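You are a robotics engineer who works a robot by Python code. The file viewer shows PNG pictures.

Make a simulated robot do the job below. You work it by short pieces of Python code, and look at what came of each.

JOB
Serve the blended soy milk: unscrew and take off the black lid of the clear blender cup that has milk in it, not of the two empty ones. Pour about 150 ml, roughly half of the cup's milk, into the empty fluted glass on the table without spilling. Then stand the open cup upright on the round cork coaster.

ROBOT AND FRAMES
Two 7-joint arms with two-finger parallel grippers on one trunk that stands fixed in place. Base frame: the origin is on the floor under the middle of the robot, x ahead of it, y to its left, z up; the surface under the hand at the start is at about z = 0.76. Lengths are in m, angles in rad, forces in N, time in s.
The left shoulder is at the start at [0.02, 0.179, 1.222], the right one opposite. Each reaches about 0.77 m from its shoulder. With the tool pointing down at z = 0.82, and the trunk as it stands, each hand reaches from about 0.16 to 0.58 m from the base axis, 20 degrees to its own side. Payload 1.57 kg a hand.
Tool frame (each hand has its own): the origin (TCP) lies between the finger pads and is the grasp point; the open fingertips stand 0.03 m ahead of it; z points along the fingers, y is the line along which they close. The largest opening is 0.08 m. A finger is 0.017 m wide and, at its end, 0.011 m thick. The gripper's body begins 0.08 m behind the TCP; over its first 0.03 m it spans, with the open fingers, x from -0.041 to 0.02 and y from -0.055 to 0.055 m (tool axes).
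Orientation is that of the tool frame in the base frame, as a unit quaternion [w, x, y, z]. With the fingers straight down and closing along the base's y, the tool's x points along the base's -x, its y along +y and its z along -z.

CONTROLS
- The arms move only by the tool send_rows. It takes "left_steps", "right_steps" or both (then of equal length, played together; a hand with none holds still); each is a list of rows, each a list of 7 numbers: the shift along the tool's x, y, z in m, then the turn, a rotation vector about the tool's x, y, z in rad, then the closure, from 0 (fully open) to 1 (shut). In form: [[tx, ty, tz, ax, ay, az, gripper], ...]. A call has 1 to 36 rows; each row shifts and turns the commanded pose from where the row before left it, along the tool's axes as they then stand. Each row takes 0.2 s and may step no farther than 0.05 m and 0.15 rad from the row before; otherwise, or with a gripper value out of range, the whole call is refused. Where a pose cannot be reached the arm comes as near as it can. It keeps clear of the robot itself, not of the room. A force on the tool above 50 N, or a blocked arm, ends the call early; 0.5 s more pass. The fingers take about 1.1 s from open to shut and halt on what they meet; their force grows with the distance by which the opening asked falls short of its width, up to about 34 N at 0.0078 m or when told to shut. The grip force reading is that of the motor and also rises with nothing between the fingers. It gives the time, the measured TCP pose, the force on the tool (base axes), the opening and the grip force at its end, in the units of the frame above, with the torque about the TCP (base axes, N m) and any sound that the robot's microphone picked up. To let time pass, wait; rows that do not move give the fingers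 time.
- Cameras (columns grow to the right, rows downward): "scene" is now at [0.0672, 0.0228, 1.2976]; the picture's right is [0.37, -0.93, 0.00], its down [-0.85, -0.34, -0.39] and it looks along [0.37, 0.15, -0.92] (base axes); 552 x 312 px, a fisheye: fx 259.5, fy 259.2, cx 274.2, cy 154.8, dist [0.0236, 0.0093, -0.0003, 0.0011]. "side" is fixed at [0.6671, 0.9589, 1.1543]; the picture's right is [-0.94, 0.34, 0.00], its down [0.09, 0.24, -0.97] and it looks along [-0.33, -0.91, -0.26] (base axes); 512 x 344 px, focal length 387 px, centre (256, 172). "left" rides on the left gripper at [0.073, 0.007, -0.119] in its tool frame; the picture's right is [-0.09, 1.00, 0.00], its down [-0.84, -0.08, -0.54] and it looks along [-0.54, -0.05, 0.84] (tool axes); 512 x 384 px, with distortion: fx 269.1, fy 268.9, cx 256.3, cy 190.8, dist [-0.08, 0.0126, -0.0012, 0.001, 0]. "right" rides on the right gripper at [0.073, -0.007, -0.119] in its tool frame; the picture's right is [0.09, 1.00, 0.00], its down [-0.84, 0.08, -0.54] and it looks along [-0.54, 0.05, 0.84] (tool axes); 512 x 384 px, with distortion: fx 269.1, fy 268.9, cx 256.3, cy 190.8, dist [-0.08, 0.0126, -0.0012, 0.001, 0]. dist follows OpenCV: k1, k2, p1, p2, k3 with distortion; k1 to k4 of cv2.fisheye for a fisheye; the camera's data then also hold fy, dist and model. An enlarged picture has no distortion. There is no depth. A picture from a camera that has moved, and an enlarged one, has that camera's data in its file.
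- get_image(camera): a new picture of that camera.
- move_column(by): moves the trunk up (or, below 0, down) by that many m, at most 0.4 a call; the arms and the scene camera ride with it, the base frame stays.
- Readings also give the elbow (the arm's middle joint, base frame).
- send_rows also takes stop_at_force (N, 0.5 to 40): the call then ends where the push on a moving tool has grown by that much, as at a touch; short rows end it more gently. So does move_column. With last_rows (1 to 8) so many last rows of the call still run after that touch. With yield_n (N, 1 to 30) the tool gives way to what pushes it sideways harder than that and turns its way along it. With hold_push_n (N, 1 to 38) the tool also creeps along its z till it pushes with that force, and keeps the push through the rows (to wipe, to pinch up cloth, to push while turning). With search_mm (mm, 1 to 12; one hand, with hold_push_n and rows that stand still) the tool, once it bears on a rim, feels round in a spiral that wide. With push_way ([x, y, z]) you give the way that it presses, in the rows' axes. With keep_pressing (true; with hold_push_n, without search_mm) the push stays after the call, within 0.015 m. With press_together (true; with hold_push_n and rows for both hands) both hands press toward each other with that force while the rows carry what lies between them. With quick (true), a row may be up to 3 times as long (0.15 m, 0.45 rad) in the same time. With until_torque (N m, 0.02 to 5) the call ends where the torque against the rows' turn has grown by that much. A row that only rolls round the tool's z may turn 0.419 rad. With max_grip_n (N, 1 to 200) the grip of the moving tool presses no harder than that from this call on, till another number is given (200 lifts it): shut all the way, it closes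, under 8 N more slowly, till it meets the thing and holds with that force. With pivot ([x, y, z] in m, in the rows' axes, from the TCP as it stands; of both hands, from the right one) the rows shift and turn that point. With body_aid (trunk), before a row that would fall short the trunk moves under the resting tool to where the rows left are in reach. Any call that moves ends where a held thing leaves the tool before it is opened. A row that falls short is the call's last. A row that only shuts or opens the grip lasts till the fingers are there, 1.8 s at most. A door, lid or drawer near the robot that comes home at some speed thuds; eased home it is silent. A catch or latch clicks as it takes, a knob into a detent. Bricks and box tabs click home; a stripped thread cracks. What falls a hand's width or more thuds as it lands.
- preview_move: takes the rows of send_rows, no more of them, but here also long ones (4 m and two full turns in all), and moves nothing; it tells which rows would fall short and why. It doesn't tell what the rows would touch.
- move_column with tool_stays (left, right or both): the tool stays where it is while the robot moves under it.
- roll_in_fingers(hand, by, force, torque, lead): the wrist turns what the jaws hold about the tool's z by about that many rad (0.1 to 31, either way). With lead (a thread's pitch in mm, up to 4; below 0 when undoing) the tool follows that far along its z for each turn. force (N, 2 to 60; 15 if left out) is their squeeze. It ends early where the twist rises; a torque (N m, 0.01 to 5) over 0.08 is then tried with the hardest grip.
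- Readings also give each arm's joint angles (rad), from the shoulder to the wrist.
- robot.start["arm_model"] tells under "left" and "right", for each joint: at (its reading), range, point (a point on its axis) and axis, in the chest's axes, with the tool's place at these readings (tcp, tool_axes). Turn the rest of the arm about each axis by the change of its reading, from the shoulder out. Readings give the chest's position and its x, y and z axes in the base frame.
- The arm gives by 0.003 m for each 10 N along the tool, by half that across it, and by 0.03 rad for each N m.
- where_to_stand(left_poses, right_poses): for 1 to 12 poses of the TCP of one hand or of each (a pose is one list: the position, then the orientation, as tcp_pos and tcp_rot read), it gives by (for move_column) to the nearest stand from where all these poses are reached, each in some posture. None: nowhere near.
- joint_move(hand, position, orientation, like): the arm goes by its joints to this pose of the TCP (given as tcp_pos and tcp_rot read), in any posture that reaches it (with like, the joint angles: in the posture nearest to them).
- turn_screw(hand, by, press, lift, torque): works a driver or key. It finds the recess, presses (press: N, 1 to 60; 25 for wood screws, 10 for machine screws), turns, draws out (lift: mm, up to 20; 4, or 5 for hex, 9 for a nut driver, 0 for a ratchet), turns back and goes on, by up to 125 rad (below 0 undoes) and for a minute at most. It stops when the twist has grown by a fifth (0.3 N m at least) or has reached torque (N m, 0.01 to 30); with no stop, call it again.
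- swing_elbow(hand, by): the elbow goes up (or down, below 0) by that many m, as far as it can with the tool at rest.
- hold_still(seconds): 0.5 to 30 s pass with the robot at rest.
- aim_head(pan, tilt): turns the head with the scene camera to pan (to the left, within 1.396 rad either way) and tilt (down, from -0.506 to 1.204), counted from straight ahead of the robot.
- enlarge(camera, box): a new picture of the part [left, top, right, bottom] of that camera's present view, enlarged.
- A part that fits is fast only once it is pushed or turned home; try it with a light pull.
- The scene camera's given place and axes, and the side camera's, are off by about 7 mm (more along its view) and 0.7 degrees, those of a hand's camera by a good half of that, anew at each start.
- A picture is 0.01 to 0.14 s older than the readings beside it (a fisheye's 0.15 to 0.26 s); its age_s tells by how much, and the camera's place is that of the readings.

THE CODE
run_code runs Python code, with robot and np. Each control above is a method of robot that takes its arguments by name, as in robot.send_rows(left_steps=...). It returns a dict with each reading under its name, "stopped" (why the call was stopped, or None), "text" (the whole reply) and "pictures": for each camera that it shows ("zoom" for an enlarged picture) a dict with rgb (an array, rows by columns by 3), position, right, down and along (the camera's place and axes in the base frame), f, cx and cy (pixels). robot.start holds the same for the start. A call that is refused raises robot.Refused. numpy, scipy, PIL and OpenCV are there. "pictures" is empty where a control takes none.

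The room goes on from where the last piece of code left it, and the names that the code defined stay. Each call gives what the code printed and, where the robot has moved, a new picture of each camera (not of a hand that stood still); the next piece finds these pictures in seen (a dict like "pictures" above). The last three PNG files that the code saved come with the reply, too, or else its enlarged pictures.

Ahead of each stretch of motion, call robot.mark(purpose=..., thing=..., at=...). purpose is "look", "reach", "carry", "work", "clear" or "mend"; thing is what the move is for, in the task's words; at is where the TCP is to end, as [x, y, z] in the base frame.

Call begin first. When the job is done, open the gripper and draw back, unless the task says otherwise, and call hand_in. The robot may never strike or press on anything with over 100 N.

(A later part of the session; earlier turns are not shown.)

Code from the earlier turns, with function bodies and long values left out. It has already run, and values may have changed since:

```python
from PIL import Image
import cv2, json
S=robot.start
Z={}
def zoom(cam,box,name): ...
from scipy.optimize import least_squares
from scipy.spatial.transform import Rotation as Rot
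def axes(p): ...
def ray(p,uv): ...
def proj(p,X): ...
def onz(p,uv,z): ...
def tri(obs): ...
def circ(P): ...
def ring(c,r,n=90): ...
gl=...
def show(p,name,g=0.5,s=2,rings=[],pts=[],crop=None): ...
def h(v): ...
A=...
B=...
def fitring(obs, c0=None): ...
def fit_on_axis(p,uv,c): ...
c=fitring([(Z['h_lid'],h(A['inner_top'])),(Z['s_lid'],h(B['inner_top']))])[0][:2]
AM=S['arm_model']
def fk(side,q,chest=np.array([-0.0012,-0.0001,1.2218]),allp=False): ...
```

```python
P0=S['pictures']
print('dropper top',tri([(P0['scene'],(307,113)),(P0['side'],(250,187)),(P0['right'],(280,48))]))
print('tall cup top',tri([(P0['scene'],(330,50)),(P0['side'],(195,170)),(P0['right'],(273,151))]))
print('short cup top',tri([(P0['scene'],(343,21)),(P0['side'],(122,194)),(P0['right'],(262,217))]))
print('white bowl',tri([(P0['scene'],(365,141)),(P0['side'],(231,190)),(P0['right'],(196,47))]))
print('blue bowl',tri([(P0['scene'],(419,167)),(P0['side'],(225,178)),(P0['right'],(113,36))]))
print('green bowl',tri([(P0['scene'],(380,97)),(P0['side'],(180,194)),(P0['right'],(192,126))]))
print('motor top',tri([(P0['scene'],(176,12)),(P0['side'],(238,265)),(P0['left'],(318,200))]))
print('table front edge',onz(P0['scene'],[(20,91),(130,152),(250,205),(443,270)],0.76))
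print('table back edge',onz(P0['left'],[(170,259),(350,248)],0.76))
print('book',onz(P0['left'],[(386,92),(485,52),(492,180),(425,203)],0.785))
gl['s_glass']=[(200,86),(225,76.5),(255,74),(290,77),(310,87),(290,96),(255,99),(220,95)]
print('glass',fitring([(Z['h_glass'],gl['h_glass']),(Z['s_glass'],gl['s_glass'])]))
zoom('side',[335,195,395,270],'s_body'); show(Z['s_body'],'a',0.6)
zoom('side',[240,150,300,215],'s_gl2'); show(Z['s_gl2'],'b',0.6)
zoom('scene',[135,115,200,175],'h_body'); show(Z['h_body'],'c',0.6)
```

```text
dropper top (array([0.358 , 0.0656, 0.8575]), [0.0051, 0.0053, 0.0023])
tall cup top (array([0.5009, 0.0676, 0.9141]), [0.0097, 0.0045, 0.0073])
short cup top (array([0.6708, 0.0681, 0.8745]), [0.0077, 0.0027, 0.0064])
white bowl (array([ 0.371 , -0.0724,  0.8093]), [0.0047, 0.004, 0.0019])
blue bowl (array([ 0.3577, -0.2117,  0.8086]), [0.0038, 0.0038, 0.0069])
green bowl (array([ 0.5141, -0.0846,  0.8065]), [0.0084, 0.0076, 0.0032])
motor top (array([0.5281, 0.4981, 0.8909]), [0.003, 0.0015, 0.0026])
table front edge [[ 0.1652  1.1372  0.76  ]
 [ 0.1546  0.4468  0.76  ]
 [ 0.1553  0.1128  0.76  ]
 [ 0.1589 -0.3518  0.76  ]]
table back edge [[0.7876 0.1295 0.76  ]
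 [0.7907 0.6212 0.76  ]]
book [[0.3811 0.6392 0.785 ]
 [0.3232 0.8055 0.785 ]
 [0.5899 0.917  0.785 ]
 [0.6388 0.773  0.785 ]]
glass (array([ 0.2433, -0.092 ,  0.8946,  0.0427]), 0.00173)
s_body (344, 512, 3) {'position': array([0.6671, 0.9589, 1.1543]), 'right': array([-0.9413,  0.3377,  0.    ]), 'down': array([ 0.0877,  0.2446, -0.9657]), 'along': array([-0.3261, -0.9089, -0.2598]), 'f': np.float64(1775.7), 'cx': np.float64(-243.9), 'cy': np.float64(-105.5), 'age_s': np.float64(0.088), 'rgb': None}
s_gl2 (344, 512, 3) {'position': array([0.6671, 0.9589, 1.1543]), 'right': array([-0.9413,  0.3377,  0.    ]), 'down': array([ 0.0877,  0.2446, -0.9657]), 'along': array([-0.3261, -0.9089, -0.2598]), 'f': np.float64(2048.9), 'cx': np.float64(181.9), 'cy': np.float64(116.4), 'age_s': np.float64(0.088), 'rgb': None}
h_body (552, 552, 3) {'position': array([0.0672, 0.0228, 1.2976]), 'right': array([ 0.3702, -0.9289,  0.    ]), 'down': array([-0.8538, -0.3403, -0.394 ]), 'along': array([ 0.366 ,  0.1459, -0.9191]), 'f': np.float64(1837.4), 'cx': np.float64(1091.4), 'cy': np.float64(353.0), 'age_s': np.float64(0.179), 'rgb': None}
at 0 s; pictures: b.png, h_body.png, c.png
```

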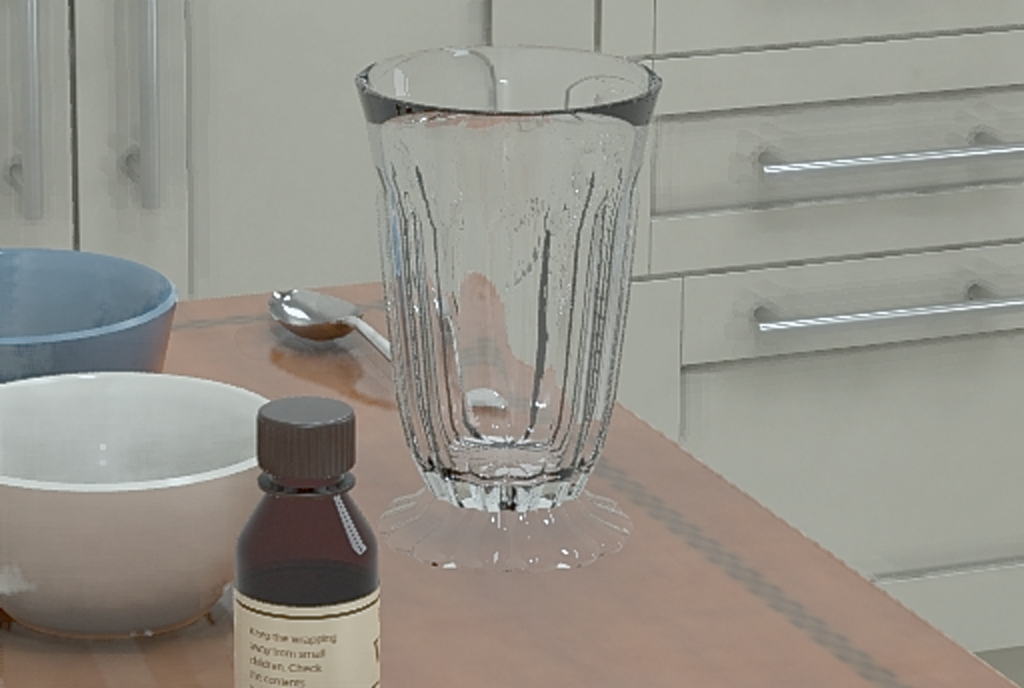

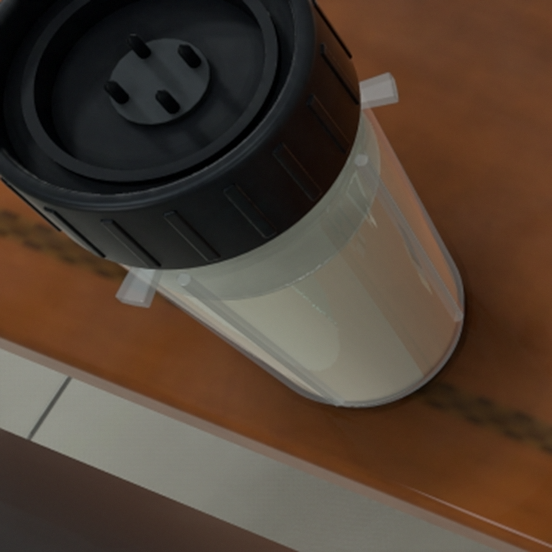

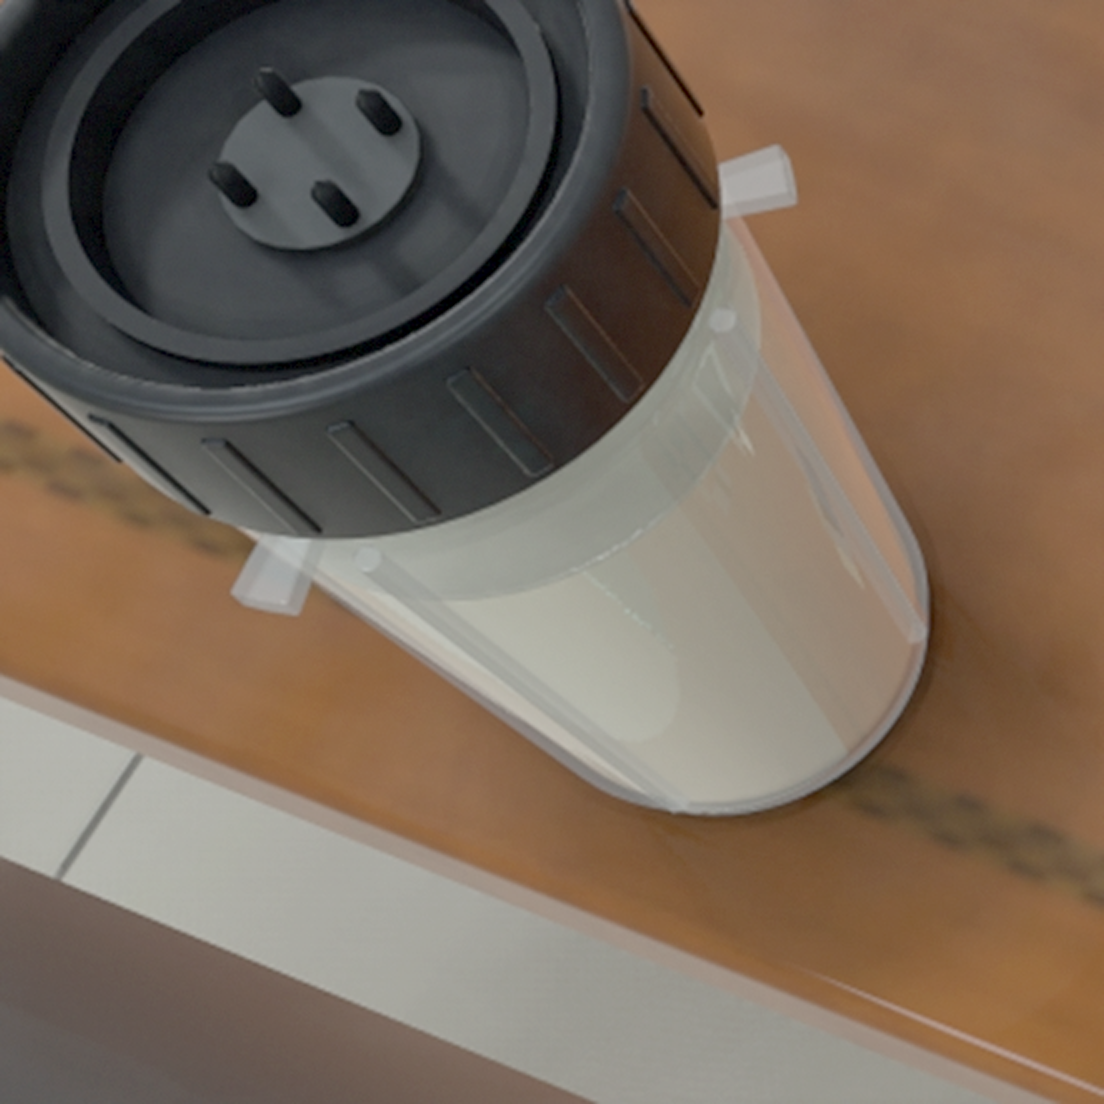

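View /workdir/runs/start0/a.png

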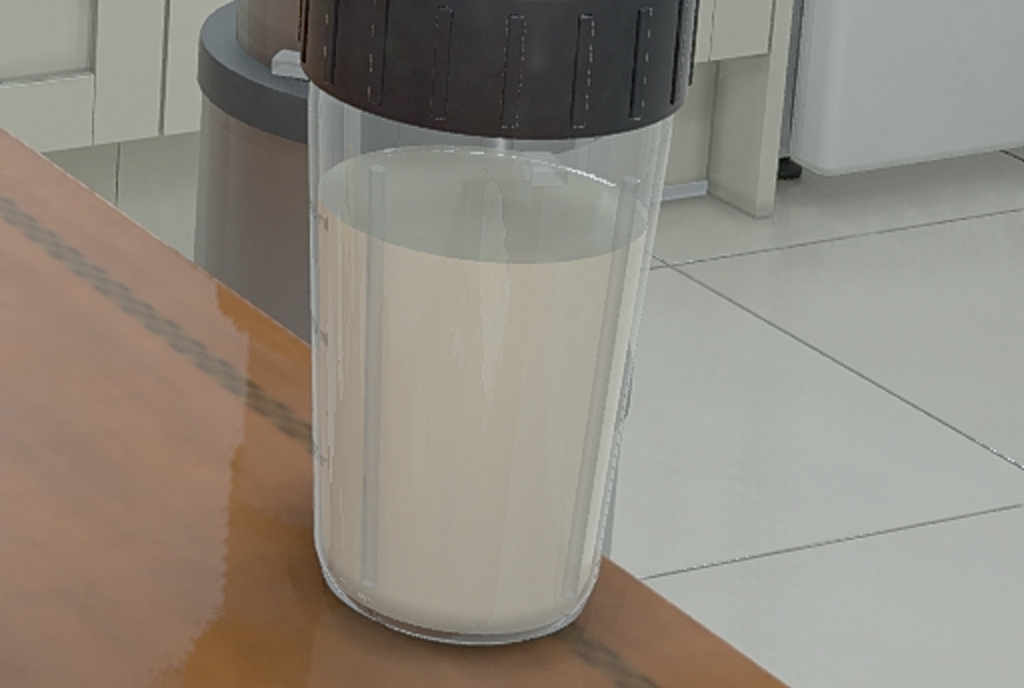

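```python
def sil(p,uv,c):
    # radius and height at which a ray grazes a solid of revolution about c
    v=ray(p,uv); o=np.array(p['position']); out=[]
    for d in v:
        t=((c-o[:2])@d[:2])/(d[:2]@d[:2]); X=o+t*d; out.append((X[2],np.cross(d[:2]/np.linalg.norm(d[:2]),X[:2]-c)))
    return np.array(out)
import warnings; warnings.filterwarnings('ignore')
c=np.array([0.2055,0.3247]); p=Z['s_body']
print(sil(p,h([(308,100),(310,200),(311,330),(313,450),(315,540)]),c))
print(sil(p,h([(671,130),(656,240),(636,370),(617,480),(601,560)]),c))
print('milk',fit_on_axis(p,h([(320,190),(345,162),(440,147),(560,165),(648,215),(620,247),(520,264),(420,254),(350,227)]),c))
print('base',fit_on_axis(p,h([(330,588),(380,623),(480,645),(550,636),(585,605)]),c))
print('inner base',fit_on_axis(p,h([(335,580),(385,614),(480,634),(545,626),(578,600)]),c))
print(sil(p,h([(325,300),(328,450),(329,550),(640,270),(608,470),(594,560)]),c))
g=np.array([0.2433,-0.092]); p=Z['s_gl2']
print('glass',sil(p,h([(355,75),(372,140),(382,220),(388,330),(400,410),(418,465),(435,495),(380,530)]),g))
print(sil(p,h([(663,78),(646,140),(636,220),(627,330),(613,410),(597,465),(580,495),(634,528)]),g))
```

```text
[[0.8761 0.0404]
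 [0.8519 0.0386]
 [0.8198 0.0365]
 [0.7898 0.0343]
 [0.7669 0.0326]]
[[ 0.877  -0.0385]
 [ 0.8507 -0.0374]
 [ 0.8189 -0.0356]
 [ 0.7914 -0.0336]
 [ 0.771  -0.0317]]
milk (array([1.1543, 0.7844]), 0.0)
base (array([1.1543, 0.7844]), 0.0)
inner base (array([1.1543, 0.7844]), 0.0)
[[ 0.8276  0.0338]
 [ 0.7901  0.0309]
 [ 0.7646  0.0292]
 [ 0.8431 -0.0346]
 [ 0.7935 -0.0315]
 [ 0.7707 -0.0302]]
glass [[0.8961 0.0466]
 [0.8771 0.0418]
 [0.8536 0.0389]
 [0.8208 0.0372]
 [0.7966 0.0337]
 [0.7798 0.0284]
 [0.7706 0.0234]
 [0.7599 0.0394]]
[[ 0.8959 -0.0405]
 [ 0.8778 -0.036 ]
 [ 0.8542 -0.0336]
 [ 0.8214 -0.0316]
 [ 0.7972 -0.0279]
 [ 0.7804 -0.0236]
 [ 0.7711 -0.0188]
 [ 0.7614 -0.0346]]
at 0 s; pictures: none, as the robot has not moved
```

```python
def hand_R(az,pitch,up=True):
    az=np.radians(az); p=np.radians(pitch); hh=np.array([np.cos(az),np.sin(az),0])
    z=np.cos(p)*hh-np.sin(p)*np.array([0,0,1.]); x=np.sin(p)*hh+np.cos(p)*np.array([0,0,1.])
    if not up: x=-x
    return np.c_[x,np.cross(z,x),z]
CH=np.array([-0.0012,-0.0001,1.2218])
def arm_sols(side,P,T,dz=0,n=40,seed=0):
    rng=np.random.default_rng(seed); lim=np.array(AM[side]['range']); out=[]
    ch=CH+[0,0,dz]
    for k in range(n):
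        q,e=ik(side,P,T,rng.uniform(lim[:,0],lim[:,1]),ch)
        if e<1e-3: out.append(q)
    return out
def ik(side,P,T,q0,ch=CH,it=60,center=0.0):
    lim=np.array(AM[side]['range']); q=np.array(q0,float); mid=lim.mean(1); half=(lim[:,1]-lim[:,0])/2
    for i in range(it):
        p,t,pts,ax=fk(side,q,ch,True)
        e=np.r_[P-p,0.3*Rot.from_matrix(T@t.T).as_rotvec()]
        J=np.r_[np.cross(ax,p-pts).T,0.3*ax.T]
        Ji=J.T@np.linalg.inv(J@J.T+1e-4*np.eye(6))
        dq=Ji@e
        if center and i<it-8:
            u=(q-mid)/half; dq+=(np.eye(7)-np.linalg.pinv(J)@J)@(-center*u**5)
        m=np.abs(dq).max()
        if m>0.4: dq*=0.4/m
        q=np.clip(q+dq,lim[:,0]+0.02,lim[:,1]-0.02)
        if np.linalg.norm(e)<1e-5 and not center: break
    p,t=fk(side,q,ch)
    return q,np.linalg.norm(np.r_[P-p,0.3*Rot.from_matrix(T@t.T).as_rotvec()])
def pour_pose(az,pitch,up,th,lip,sgn=1,L=0.092,r=0.04):
    # tilt to the hand's right (sgn=1)
    a=np.radians(az); hh=np.array([np.cos(a),np.sin(a),0]); d=sgn*np.array([np.sin(a),-np.cos(a),0])
    Rt=Rot.from_rotvec(sgn*hh*np.radians(th)).as_matrix()
    return np.array(lip)-Rt@(d*r+np.array([0,0,L])),Rt@hand_R(az,pitch,up)
def report(name,side,P,T,dz=0,n=24):
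    sols=arm_sols(side,np.array(P,float),T,dz,n); lim=np.array(AM[side]['range'])
    sols=[ik(side,np.array(P,float),T,q,CH+[0,0,dz],30,0.3)[0] for q in sols]
    seen_=[]
    print(name,np.round(P,3),len(sols))
    for q in sols:
        if any(np.abs(q-s).max()<0.6 for s in seen_): continue
        seen_.append(q); pts=fk(side,q,CH+[0,0,dz],True)[2]
        print('   ',np.round(q,2),'margin %.2f'%np.minimum(q-lim[:,0],lim[:,1]-q).min(),'elb',np.round(pts[3],2),'wr',np.round(pts[5],2))
for up,pt in ((True,12),(False,28)):
    print('==== up',up)
    report('G-45','left',[0.2055,0.3247,0.81],hand_R(-45,pt,up))
    report('U','left',[0.29,0.19,0.81],hand_R(-55,pt,up))
    for th in (30,70):
        report('P%d'%th,'left',*pour_pose(-55,pt,up,th,[0.25,-0.085,0.915]))
    report('C','left',[0.675,0.333,0.815],hand_R(0,pt,up),dz=-0.1)
```

```text
==== up True
G-45 [0.206 0.325 0.81 ] 8
    [ 2.71  1.89  2.31  1.36  0.51  1.14 -2.94] margin 0.06 elb [-0.01  0.45  1.11] wr [0.06 0.47 0.85]
    [-0.53  0.33  0.67  1.36 -1.14  1.48 -1.96] margin 0.53 elb [-0.1   0.29  0.98] wr [0.06 0.47 0.85]
    [-0.02  1.31 -1.4   1.36 -2.42 -1.23  0.08] margin 0.45 elb [0.02 0.45 1.12] wr [0.06 0.47 0.85]
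    [-0.49  0.28  0.75  1.36  1.92 -1.55  1.21] margin 0.46 elb [-0.09  0.28  0.97] wr [0.06 0.47 0.85]
U [0.29 0.19 0.81] 9
    [ 2.92  2.11  2.46  1.56 -0.    0.71 -2.59] margin 0.05 elb [0.   0.42 1.06] wr [0.17 0.36 0.85]
    [-0.38  0.26  0.35  1.57 -1.34  1.27 -1.8 ] margin 0.66 elb [-0.06  0.26  0.95] wr [0.17 0.36 0.85]
    [ 0.54  1.16 -1.77  1.57 -2.39 -0.86  0.03] margin 0.47 elb [0.09 0.44 1.1 ] wr [0.17 0.36 0.85]
    [-0.36  0.2   0.41  1.57  1.74 -1.33  1.36] margin 0.60 elb [-0.06  0.25  0.95] wr [0.17 0.36 0.85]
    [-0.43  0.73 -0.16  1.56 -0.68  0.83 -2.12] margin 0.72 elb [-0.05  0.37  1.01] wr [0.17 0.36 0.85]
P30 [ 0.316 -0.039  0.855] 11
    [ 0.01  0.63 -1.    1.9  -1.33 -0.16 -1.97] margin 0.61 elb [0.04 0.33 0.97] wr [0.18 0.12 0.89]
    [-0.05  0.6  -0.92  1.9   1.89  0.11  1.05] margin 0.61 elb [0.02 0.32 0.97] wr [0.18 0.12 0.89]
    [-0.16  0.51 -0.76  1.9   0.91 -0.05  1.94] margin 0.61 elb [-0.    0.3   0.96] wr [0.18 0.12 0.89]
P70 [ 0.332 -0.028  0.921] 9
    [-0.22  0.48 -0.65  2.07  0.21 -0.09  1.93] margin 0.44 elb [-0.02  0.3   0.96] wr [0.18 0.12 0.94]
    [-0.3   0.37 -0.53  2.07 -2.14  0.18 -2.08] margin 0.44 elb [-0.04  0.27  0.95] wr [0.18 0.12 0.94]
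    [-0.    0.66 -0.95  2.07  1.99  0.27  0.31] margin 0.44 elb [0.03 0.34 0.98] wr [0.18 0.12 0.94]
    [-0.39  0.2  -0.38  2.07  1.22 -0.36  0.73] margin 0.44 elb [-0.07  0.23  0.95] wr [0.18 0.12 0.94]
C [0.675 0.333 0.815] 16
    [ 0.89  0.6  -1.14  0.72  1.54  0.2   2.82] margin 0.19 elb [0.22 0.32 0.97] wr [0.47 0.33 0.86]
    [ 0.75  0.1   0.59  0.72 -2.06  0.46 -1.49] margin 0.50 elb [0.23 0.22 0.93] wr [0.47 0.33 0.86]
    [ 0.73  0.48 -0.53  0.72 -0.43  0.06 -2.01] margin 0.68 elb [0.21 0.3  0.94] wr [0.47 0.33 0.86]
    [ 0.98  0.63 -1.41  0.72 -1.41 -0.28 -0.31] margin 0.68 elb [0.23 0.33 0.99] wr [0.47 0.33 0.86]
    [ 0.87 -0.01  1.07  0.72  0.79 -0.61  1.44] margin 0.39 elb [0.25 0.2  0.94] wr [0.47 0.33 0.86]
    [ 0.7   0.4  -0.28  0.72  1.83 -0.13  1.78] margin 0.68 elb [0.21 0.29 0.93] wr [0.47 0.33 0.86]
==== up False
G-45 [0.206 0.325 0.81 ] 8
    [-0.65  0.35  0.67  1.65 -1.37  1.3   1.43] margin 0.50 elb [-0.13  0.3   1.  ] wr [0.07 0.46 0.91]
    [2.72 1.66 2.21 1.65 0.71 0.82 0.07] margin 0.25 elb [0.02 0.47 1.17] wr [0.07 0.46 0.91]
    [-0.62  0.31  0.71  1.65  1.73 -1.36 -1.7 ] margin 0.54 elb [-0.12  0.29  0.99] wr [0.07 0.46 0.91]
    [ 0.18  1.5  -1.57  1.65  0.79  0.85  0.02] margin 0.86 elb [0.03 0.47 1.17] wr [0.07 0.46 0.91]
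U [0.29 0.19 0.81] 9
    [-0.5   0.78 -0.08  1.82 -1.23  0.66  1.59] margin 0.65 elb [-0.06  0.38  1.03] wr [0.18 0.34 0.91]
    [ 1.25 -0.    2.55  1.82  2.22  1.88 -0.09] margin 0.02 elb [0.29 0.19 1.11] wr [0.18 0.34 0.91]
    [ 0.28  1.29 -1.32  1.82 -2.67 -0.36 -2.88] margin 0.12 elb [0.06 0.45 1.12] wr [0.18 0.34 0.91]
    [-0.5   0.63  0.06  1.82  1.75 -0.82 -1.49] margin 0.65 elb [-0.07  0.35  1.  ] wr [0.18 0.34 0.91]
    [ 0.55  1.29 -1.64  1.82  0.7   0.4   0.08] margin 0.70 elb [0.07 0.45 1.13] wr [0.18 0.34 0.91]
P30 [ 0.316 -0.039  0.855] 6
    [-0.4   0.15 -0.46  2.08  0.34 -0.55 -1.  ] margin 0.43 elb [-0.07  0.21  0.94] wr [0.17 0.08 0.94]
    [ 0.58  0.69 -1.68  2.08 -0.66 -0.83  0.88] margin 0.43 elb [0.15 0.34 1.02] wr [0.17 0.08 0.94]
    [-0.5  -0.12 -0.27  2.08 -2.57  0.69  1.65] margin 0.28 elb [-0.1   0.14  0.96] wr [0.17 0.08 0.94]
P70 [ 0.332 -0.028  0.921] 6
    [-0.59 -0.2  -0.29  2.15 -2.4   0.42  0.79] margin 0.20 elb [-0.12  0.11  0.97] wr [0.15 0.07 0.95]
    [-0.5   0.04 -0.44  2.15  0.19 -0.29 -1.62] margin 0.36 elb [-0.1   0.18  0.95] wr [0.15 0.07 0.95]
    [ 0.48  0.67 -1.6   2.15 -0.97 -1.05  0.32] margin 0.36 elb [0.13 0.34 1.  ] wr [0.15 0.07 0.95]
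C [0.675 0.333 0.815] 15
    [ 1.15 -0.1   1.55  0.81 -0.1  -0.71 -1.48] margin 0.30 elb [0.29 0.18 1.  ] wr [0.49 0.33 0.91]
    [ 0.76  0.21  0.26  0.81 -2.64  0.6   2.53] margin 0.22 elb [0.23 0.25 0.94] wr [0.49 0.33 0.91]
    [ 1.1   0.67 -1.42  0.81 -2.49  0.18 -2.33] margin 0.37 elb [0.24 0.34 1.01] wr [0.49 0.33 0.91]
    [ 1.23  0.67 -1.75  0.81  0.23 -0.13  1.48] margin 0.77 elb [0.25 0.34 1.03] wr [0.49 0.33 0.91]
    [ 1.41  0.61 -2.25  0.81  2.53  0.16 -0.42] margin 0.31 elb [0.26 0.33 1.06] wr [0.49 0.33 0.91]
    [ 1.38 -0.03  2.17  0.81  2.76  0.65  1.27] margin 0.10 elb [0.3  0.19 1.05] wr [0.49 0.33 0.91]
    [ 0.75  0.32 -0.01  0.81  0.61 -0.54 -0.42] margin 0.72 elb [0.23 0.27 0.94] wr [0.49 0.33 0.91]
at 0 s; pictures: none, as the robot has not moved
```

```python
from scipy.interpolate import CubicSpline
from scipy.spatial.transform import Slerp, RotationSpline
last=dict(S)
def q2R(q): return Rot.from_quat([q[1],q[2],q[3],q[0]]).as_matrix()
def R2q(T): x=Rot.from_matrix(T).as_quat(); return [x[3],x[0],x[1],x[2]]
def pose(side): return np.array(last[side+'_tcp_pos'],float),q2R(last[side+'_tcp_rot'])
def rows_from(P,T,poses,grip):
    rows=[]; g=np.broadcast_to(grip,(len(poses),))
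    for (p,t),gg in zip(poses,g):
        rows.append([float(v) for v in np.r_[T.T@(p-P),Rot.from_matrix(T.T@t).as_rotvec(),gg]]); P,T=p,t
    return rows
def ease(n,a=0.25):
    t=(np.arange(n*20)+0.5)/(n*20); v=np.minimum(1,np.minimum(t,1-t)/a); v=np.sin(v*np.pi/2)
    s=np.cumsum(v); return (s/s[-1])[19::20]
def path(keys,n,a=0.25,u=None):
    Ps=np.array([k[0] for k in keys],float); Rs=Rot.from_matrix([k[1] for k in keys])
    if u is None:
        d=np.maximum(np.linalg.norm(np.diff(Ps,axis=0),axis=1),0.3*(Rs[:-1].inv()*Rs[1:]).magnitude())
        u=np.r_[0,np.cumsum(d)]/d.sum()
    s=np.clip(ease(n,a),0,1)
    if len(keys)>2: pp=CubicSpline(u,Ps,bc_type='natural')(s)
    else: pp=Ps[0]+np.outer(s,Ps[1]-Ps[0])
    rr=Slerp(u,Rs)(s).as_matrix()
    return list(zip(pp,rr))
def chk(rows):
    r=np.array(rows); return len(r),round(np.linalg.norm(r[:,:3],axis=1).max(),4),round(np.linalg.norm(r[:,3:6],axis=1).max(),3)
def upd(r,quiet=False):
    last.update(r)
    if not quiet: print(r['text'])
    return r
c=np.array([0.2055,0.3247])
for X in np.r_[onz(Z['h_cup'],[(378,240),(220,368)],0.882),onz(Z['l_cup'],[(462,40)],0.882)-[0.0037,0.0073,0]]:
    d=X[:2]-c; print('tab',np.degrees(np.arctan2(d[1],d[0])),np.linalg.norm(d))
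AZ=-45; PT=14
TG=hand_R(AZ,PT); G=np.array([0.207,0.328,0.815])
P,T=pose('left')
pre=G-0.105*TG[:,2]
mid=Slerp([0,1],Rot.from_matrix([T,TG]))([0.55,0.9]).as_matrix()
keys=[(P,T),(np.array([0.20,0.465,0.99]),mid[0]),(pre-0.03*TG[:,2]+[0,0,0.03],mid[1]),(pre,TG)]
ps=path(keys,24); rows=rows_from(P,T,ps,0); print(chk(rows))
for p,t in ps[::2]: print(p,t[:,2],t[:,0])
print(robot.preview_move(left_steps=rows)['text'])
```

```text
tab -51.725965811951404 0.0462314769836024
tab -170.3122901647253 0.04716254015604608
tab 69.6331494571248 0.04742231555621034
(24, np.float64(0.0249), np.float64(0.129))
[0.327  0.4117 1.1525] [-0.0041 -0.01   -0.9999] [-0.9999 -0.0128  0.0042]
[0.3183 0.4199 1.1375] [-0.0308 -0.0876 -0.9957] [-0.9933 -0.1081  0.0402]
[0.3028 0.4335 1.1115] [-0.0582 -0.2251 -0.9726] [-0.9577 -0.2626  0.118 ]
[0.2831 0.4475 1.0812] [-0.0588 -0.3821 -0.9222] [-0.8799 -0.4166  0.2287]
[0.2601 0.4584 1.0508] [-0.0255 -0.5273 -0.8493] [-0.7672 -0.5343  0.3548]
[0.2328 0.4647 1.0203] [ 0.0394 -0.6501 -0.7588] [-0.6274 -0.6072  0.4876]
[0.1997 0.465  0.9897] [ 0.1318 -0.7425 -0.6567] [-0.4697 -0.6302  0.6183]
[0.1618 0.4584 0.9589] [ 0.2456 -0.7984 -0.5497] [-0.3044 -0.6019  0.7382]
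[0.129  0.446  0.9271] [ 0.3732 -0.8141 -0.445 ] [-0.1426 -0.5243  0.8395]
[0.1131 0.4291 0.8933] [ 0.5055 -0.7887 -0.3498] [ 0.0044 -0.4031  0.9152]
[0.1211 0.4119 0.8618] [ 0.6171 -0.7354 -0.2799] [ 0.1124 -0.2696  0.9564]
[0.1332 0.4014 0.8429] [ 0.6783 -0.6924 -0.246 ] [ 0.1648 -0.1829  0.9692]
every row is in reach
at 0 s; pictures: scene, side
```

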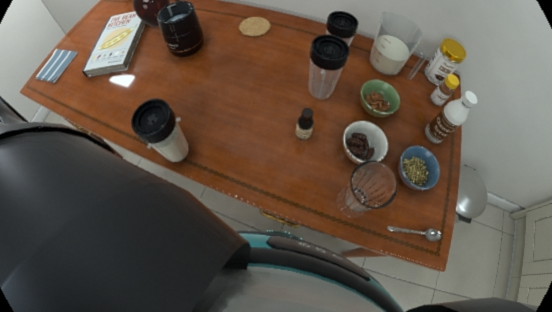

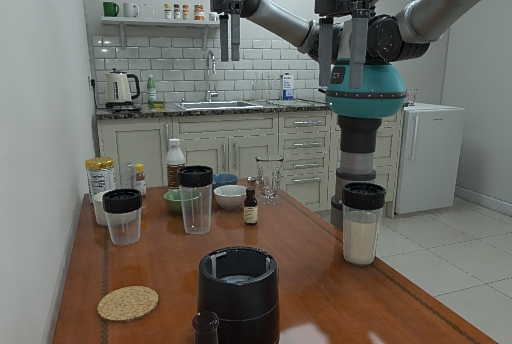

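```python
AZ=-35; PT=14
TG=hand_R(AZ,PT); G=np.array([0.207,0.328,0.815])
P,T=pose('left')
pre=G-0.10*TG[:,2]
mid=Slerp([0,1],Rot.from_matrix([T,TG]))([0.55,0.9]).as_matrix()
keys=[(P,T),(np.array([0.195,0.445,0.995]),mid[0]),(pre-0.02*TG[:,2]+[0,0,0.035],mid[1]),(pre,TG)]
ps0=path(keys,24); rows0=rows_from(P,T,ps0,0); print(chk(rows0))
chain=ps0[1::2]+[(G,TG),(G+[0,0,0.02],TG),(np.array([0.29,0.19,0.835]),hand_R(-55,PT)),(np.array([0.29,0.19,0.815]),hand_R(-55,PT)),(np.array([0.29,0.1,0.93]),hand_R(-60,PT))]
chain+=[pour_pose(-60,PT,True,th,[0.258,-0.083,z]) for th,z in ((20,0.99),(40,0.95),(55,0.93),(72,0.915))]
r=robot.preview_move(left_steps=rows_from(P,T,chain,0)); print(r['text']); print([k for k in r if k not in S])
for p,t in ps0[::2]: print(p,t[:,2], 'tip gap',np.linalg.norm((p+0.03*t[:,2])[:2]-c).round(3))
```

```text
(24, np.float64(0.0248), np.float64(0.136))
every row is in reach
['every row is in reach']
[0.3268 0.4115 1.1526] [-0.0033 -0.0107 -0.9999] tip gap 0.149
[0.3171 0.4182 1.1383] [-0.0234 -0.093  -0.9954] tip gap 0.143
[0.2999 0.4293 1.1134] [-0.0373 -0.2371 -0.9708] tip gap 0.135
[0.2785 0.4401 1.0843] [-0.0195 -0.3979 -0.9172] tip gap 0.126
[0.2545 0.4474 1.0549] [ 0.0339 -0.5412 -0.8402] tip gap 0.118
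[0.2269 0.4495 1.025 ] [ 0.119  -0.6559 -0.7454] tip gap 0.108
[0.1947 0.4449 0.9947] [ 0.2296 -0.7333 -0.64  ] tip gap 0.098
[0.1588 0.4331 0.9637] [ 0.3576 -0.7679 -0.5314] tip gap 0.093
[0.1276 0.4171 0.9309] [ 0.4936 -0.7572 -0.4278] tip gap 0.094
[0.1115 0.4009 0.8956] [ 0.627  -0.7023 -0.3371] tip gap 0.093
[0.1166 0.3897 0.8622] [ 0.733  -0.6227 -0.274 ] tip gap 0.081
[0.1262 0.3843 0.8419] [ 0.788  -0.5647 -0.2452] tip gap 0.07
at 0 s; pictures: scene, side
```

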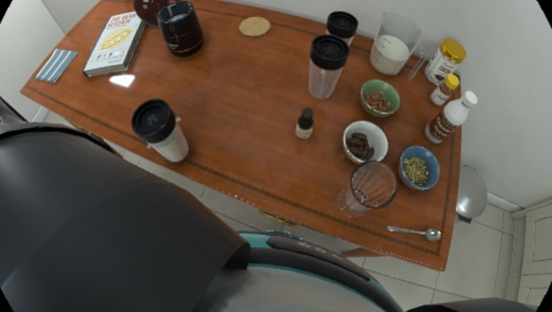

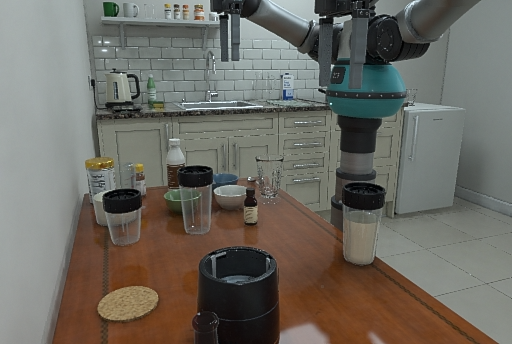

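```python
F=np.array([[x,y,z] for x in(-.009,.009) for y in(-.055,-.04,.04,.055) for z in(.03,0,-.04)])
mn=1
for p,t in ps0:
    W=p+F@t.T; m=W[:,2]<0.935
    if m.any(): mn=min(mn,np.linalg.norm(W[m,:2]-c,axis=1).min())
print('min finger distance from cup axis',mn)
assert mn>0.065
robot.mark(purpose='reach',thing='blender cup with milk',at=[float(v) for v in G])
r=upd(robot.send_rows(left_steps=rows0))
```

```text
min finger distance from cup axis 0.07574672812367848
clock: 5.7
left_tcp_pos: [0.1295, 0.3835, 0.8375]
left_tcp_rot: [0.185, 0.752, -0.235, 0.588]
left_wrist_force: [-0.7, 0.0, -0.3]
left_wrist_torque: [0.01, -0.01, 0.01]
left_width: 0.0797
left_finger_force: 0.1
left_joint angles: [-0.74, 0.295, 0.887, 1.391, 2.121, -1.518, 1.18]
left_elbow: [-0.1496, 0.2853, 1.0077]
right_tcp_pos: [0.3986, 0.0354, 1.1985]
right_tcp_rot: [0.0, 0.0, 1.0, 0.001]
right_wrist_force: [0.4, -0.3, 0.0]
right_wrist_torque: [0.01, 0.0, -0.01]
right_width: 0.08
right_finger_force: 0.0
right_joint angles: [1.988, 0.169, -1.513, 1.342, -1.192, 1.78, -1.916]
right_elbow: [0.2876, -0.2008, 1.3433]
left joints allow a turn about the tool's z of: [4.189, -2.269]
trunk travel left (down, up): [-0.275, 0.295]
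chest position: [-0.0, 0.0004, 1.2224]
chest axes: [[1.0, 0.0, 0.0], [0.0, 1.0, 0.0], [0.0, 0.0, 1.0]]
head pan, tilt: [0.379, 1.166]
at 6 s; pictures: scene, left, side
```

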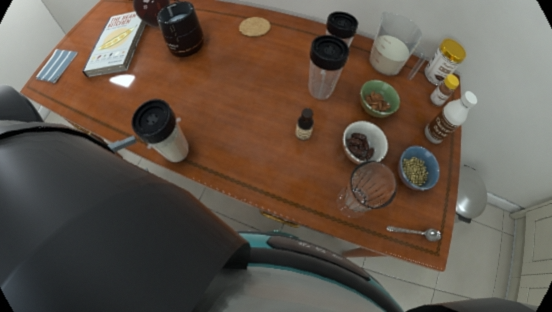

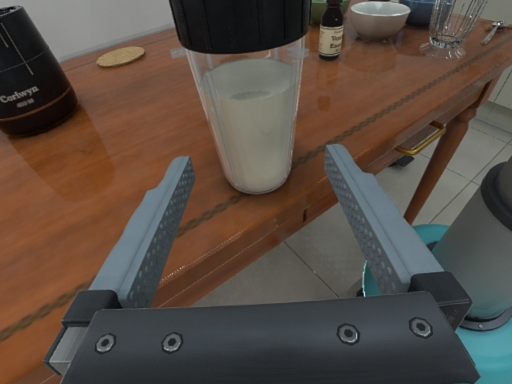

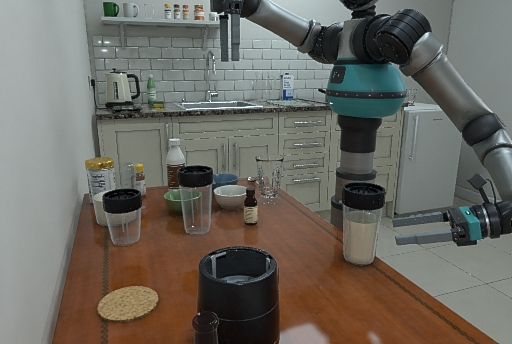

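```python
L1=seen['left']; P,T=pose('left'); print(P,T, pre, TG)
zoom('left',[150,0,360,210],'l1')
tips=[P+T@np.array([x,y,0.03]) for x in(-.0085,.0085) for y in(-.04,.04)]
show(Z['l1'],'a',0.7,rings=[ring([c[0],c[1],0.7605],0.029),ring([c[0],c[1],0.887],0.042),ring([c[0],c[1],0.856],0.0355)],pts=tips)
show(L1,'b',0.7,pts=tips)
zoom('side',[385,160,512,270],'s_hand')
```

```text
[0.1295 0.3835 0.8375] [[ 0.1986 -0.5706  0.7968]
 [-0.1358 -0.8212 -0.5542]
 [ 0.9706  0.0019 -0.2406]] [0.1275 0.3837 0.8392] [[ 0.1982 -0.5736  0.7948]
 [-0.1388 -0.8192 -0.5565]
 [ 0.9703 -0.     -0.2419]]
l1 (384, 512, 3) {'position': array([0.0442, 0.4333, 0.9374]), 'right': array([-0.5891, -0.8034, -0.0874]), 'down': array([-0.5536,  0.48  , -0.6804]), 'along': array([ 0.5886, -0.3524, -0.7276]), 'f': np.float64(468.8), 'cx': np.float64(258.9), 'cy': np.float64(349.9), 'age_s': np.float64(0.023), 'rgb': None}
s_hand (344, 512, 3) {'position': array([0.6671, 0.9589, 1.1543]), 'right': array([-0.9413,  0.3377,  0.    ]), 'down': array([ 0.0877,  0.2446, -0.9657]), 'along': array([-0.3261, -0.9089, -0.2598]), 'f': np.float64(1210.7), 'cx': np.float64(-288.6), 'cy': np.float64(37.5), 'age_s': np.float64(0.044), 'rgb': None}
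at 6 s; pictures: a.png, b.png, s_hand.png
```

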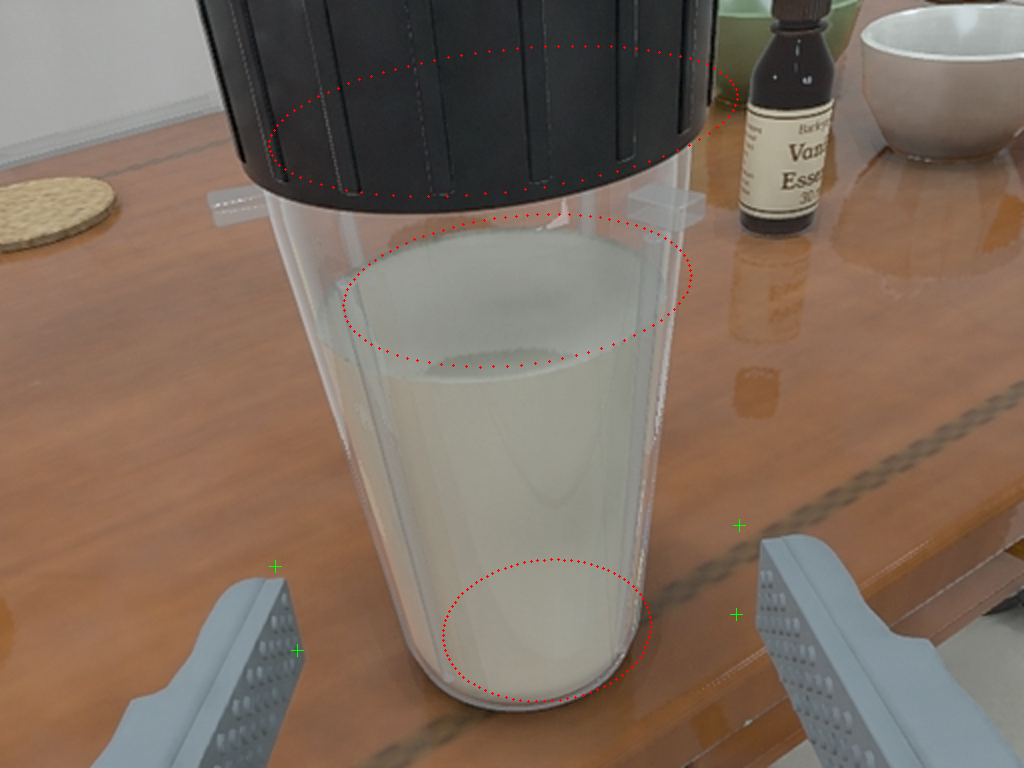

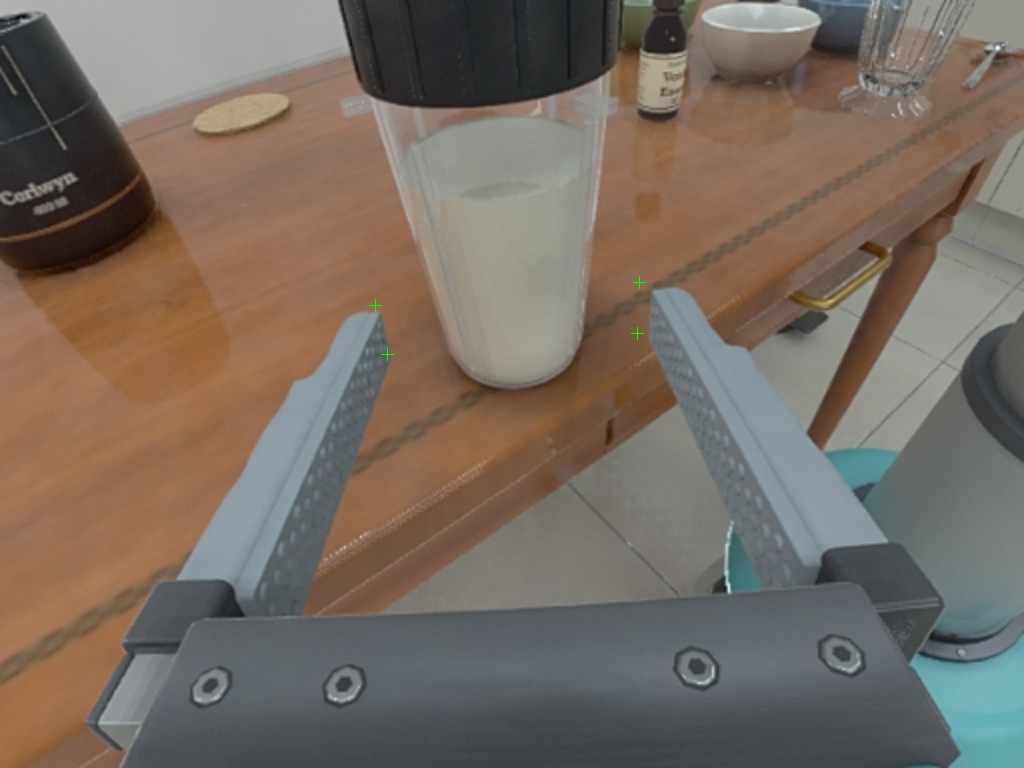

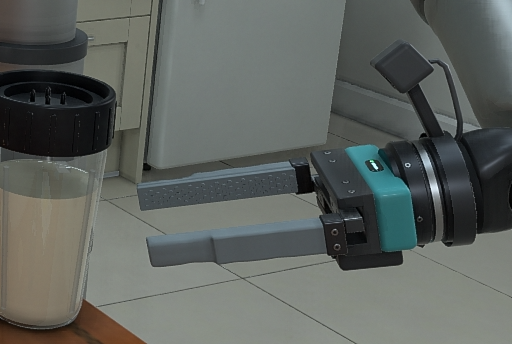

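```python
Z['L0']=P0['left']; Z['R0']=P0['right']; Z['L1']=L1
zoom('right',[140,130,380,250],'r_tips'); show(Z['r_tips'],'a',0.6)
show(Z['s_hand'],'b',0.6)
zoom('left',[400,0,480,65],'l1_glass'); show(Z['l1_glass'],'c',0.8)
zoom('left',[85,30,155,80],'l1_coaster')
```

```text
r_tips (384, 512, 3) {'position': array([0.3268, 0.0284, 1.3194]), 'right': array([-0.0924,  0.9958, -0.0002]), 'down': array([0.837 , 0.0778, 0.5418]), 'along': array([ 0.5395,  0.0499, -0.8405]), 'f': np.float64(562.2), 'cx': np.float64(248.2), 'cy': np.float64(193.4), 'age_s': np.float64(0.027), 'rgb': None}
l1_glass (384, 512, 3) {'position': array([0.0442, 0.4333, 0.9374]), 'right': array([-0.5891, -0.8034, -0.0874]), 'down': array([-0.5536,  0.48  , -0.6804]), 'along': array([ 0.5886, -0.3524, -0.7276]), 'f': np.float64(1333.0), 'cx': np.float64(-717.6), 'cy': np.float64(1030.9), 'age_s': np.float64(0.023), 'rgb': None}
l1_coaster (384, 512, 3) {'position': array([0.0442, 0.4333, 0.9374]), 'right': array([-0.5891, -0.8034, -0.0874]), 'down': array([-0.5536,  0.48  , -0.6804]), 'along': array([ 0.5886, -0.3524, -0.7276]), 'f': np.float64(1756.7), 'cx': np.float64(1190.6), 'cy': np.float64(1120.1), 'age_s': np.float64(0.023), 'rgb': None}
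at 6 s; pictures: l1_glass.png, c.png, l1_coaster.png
```

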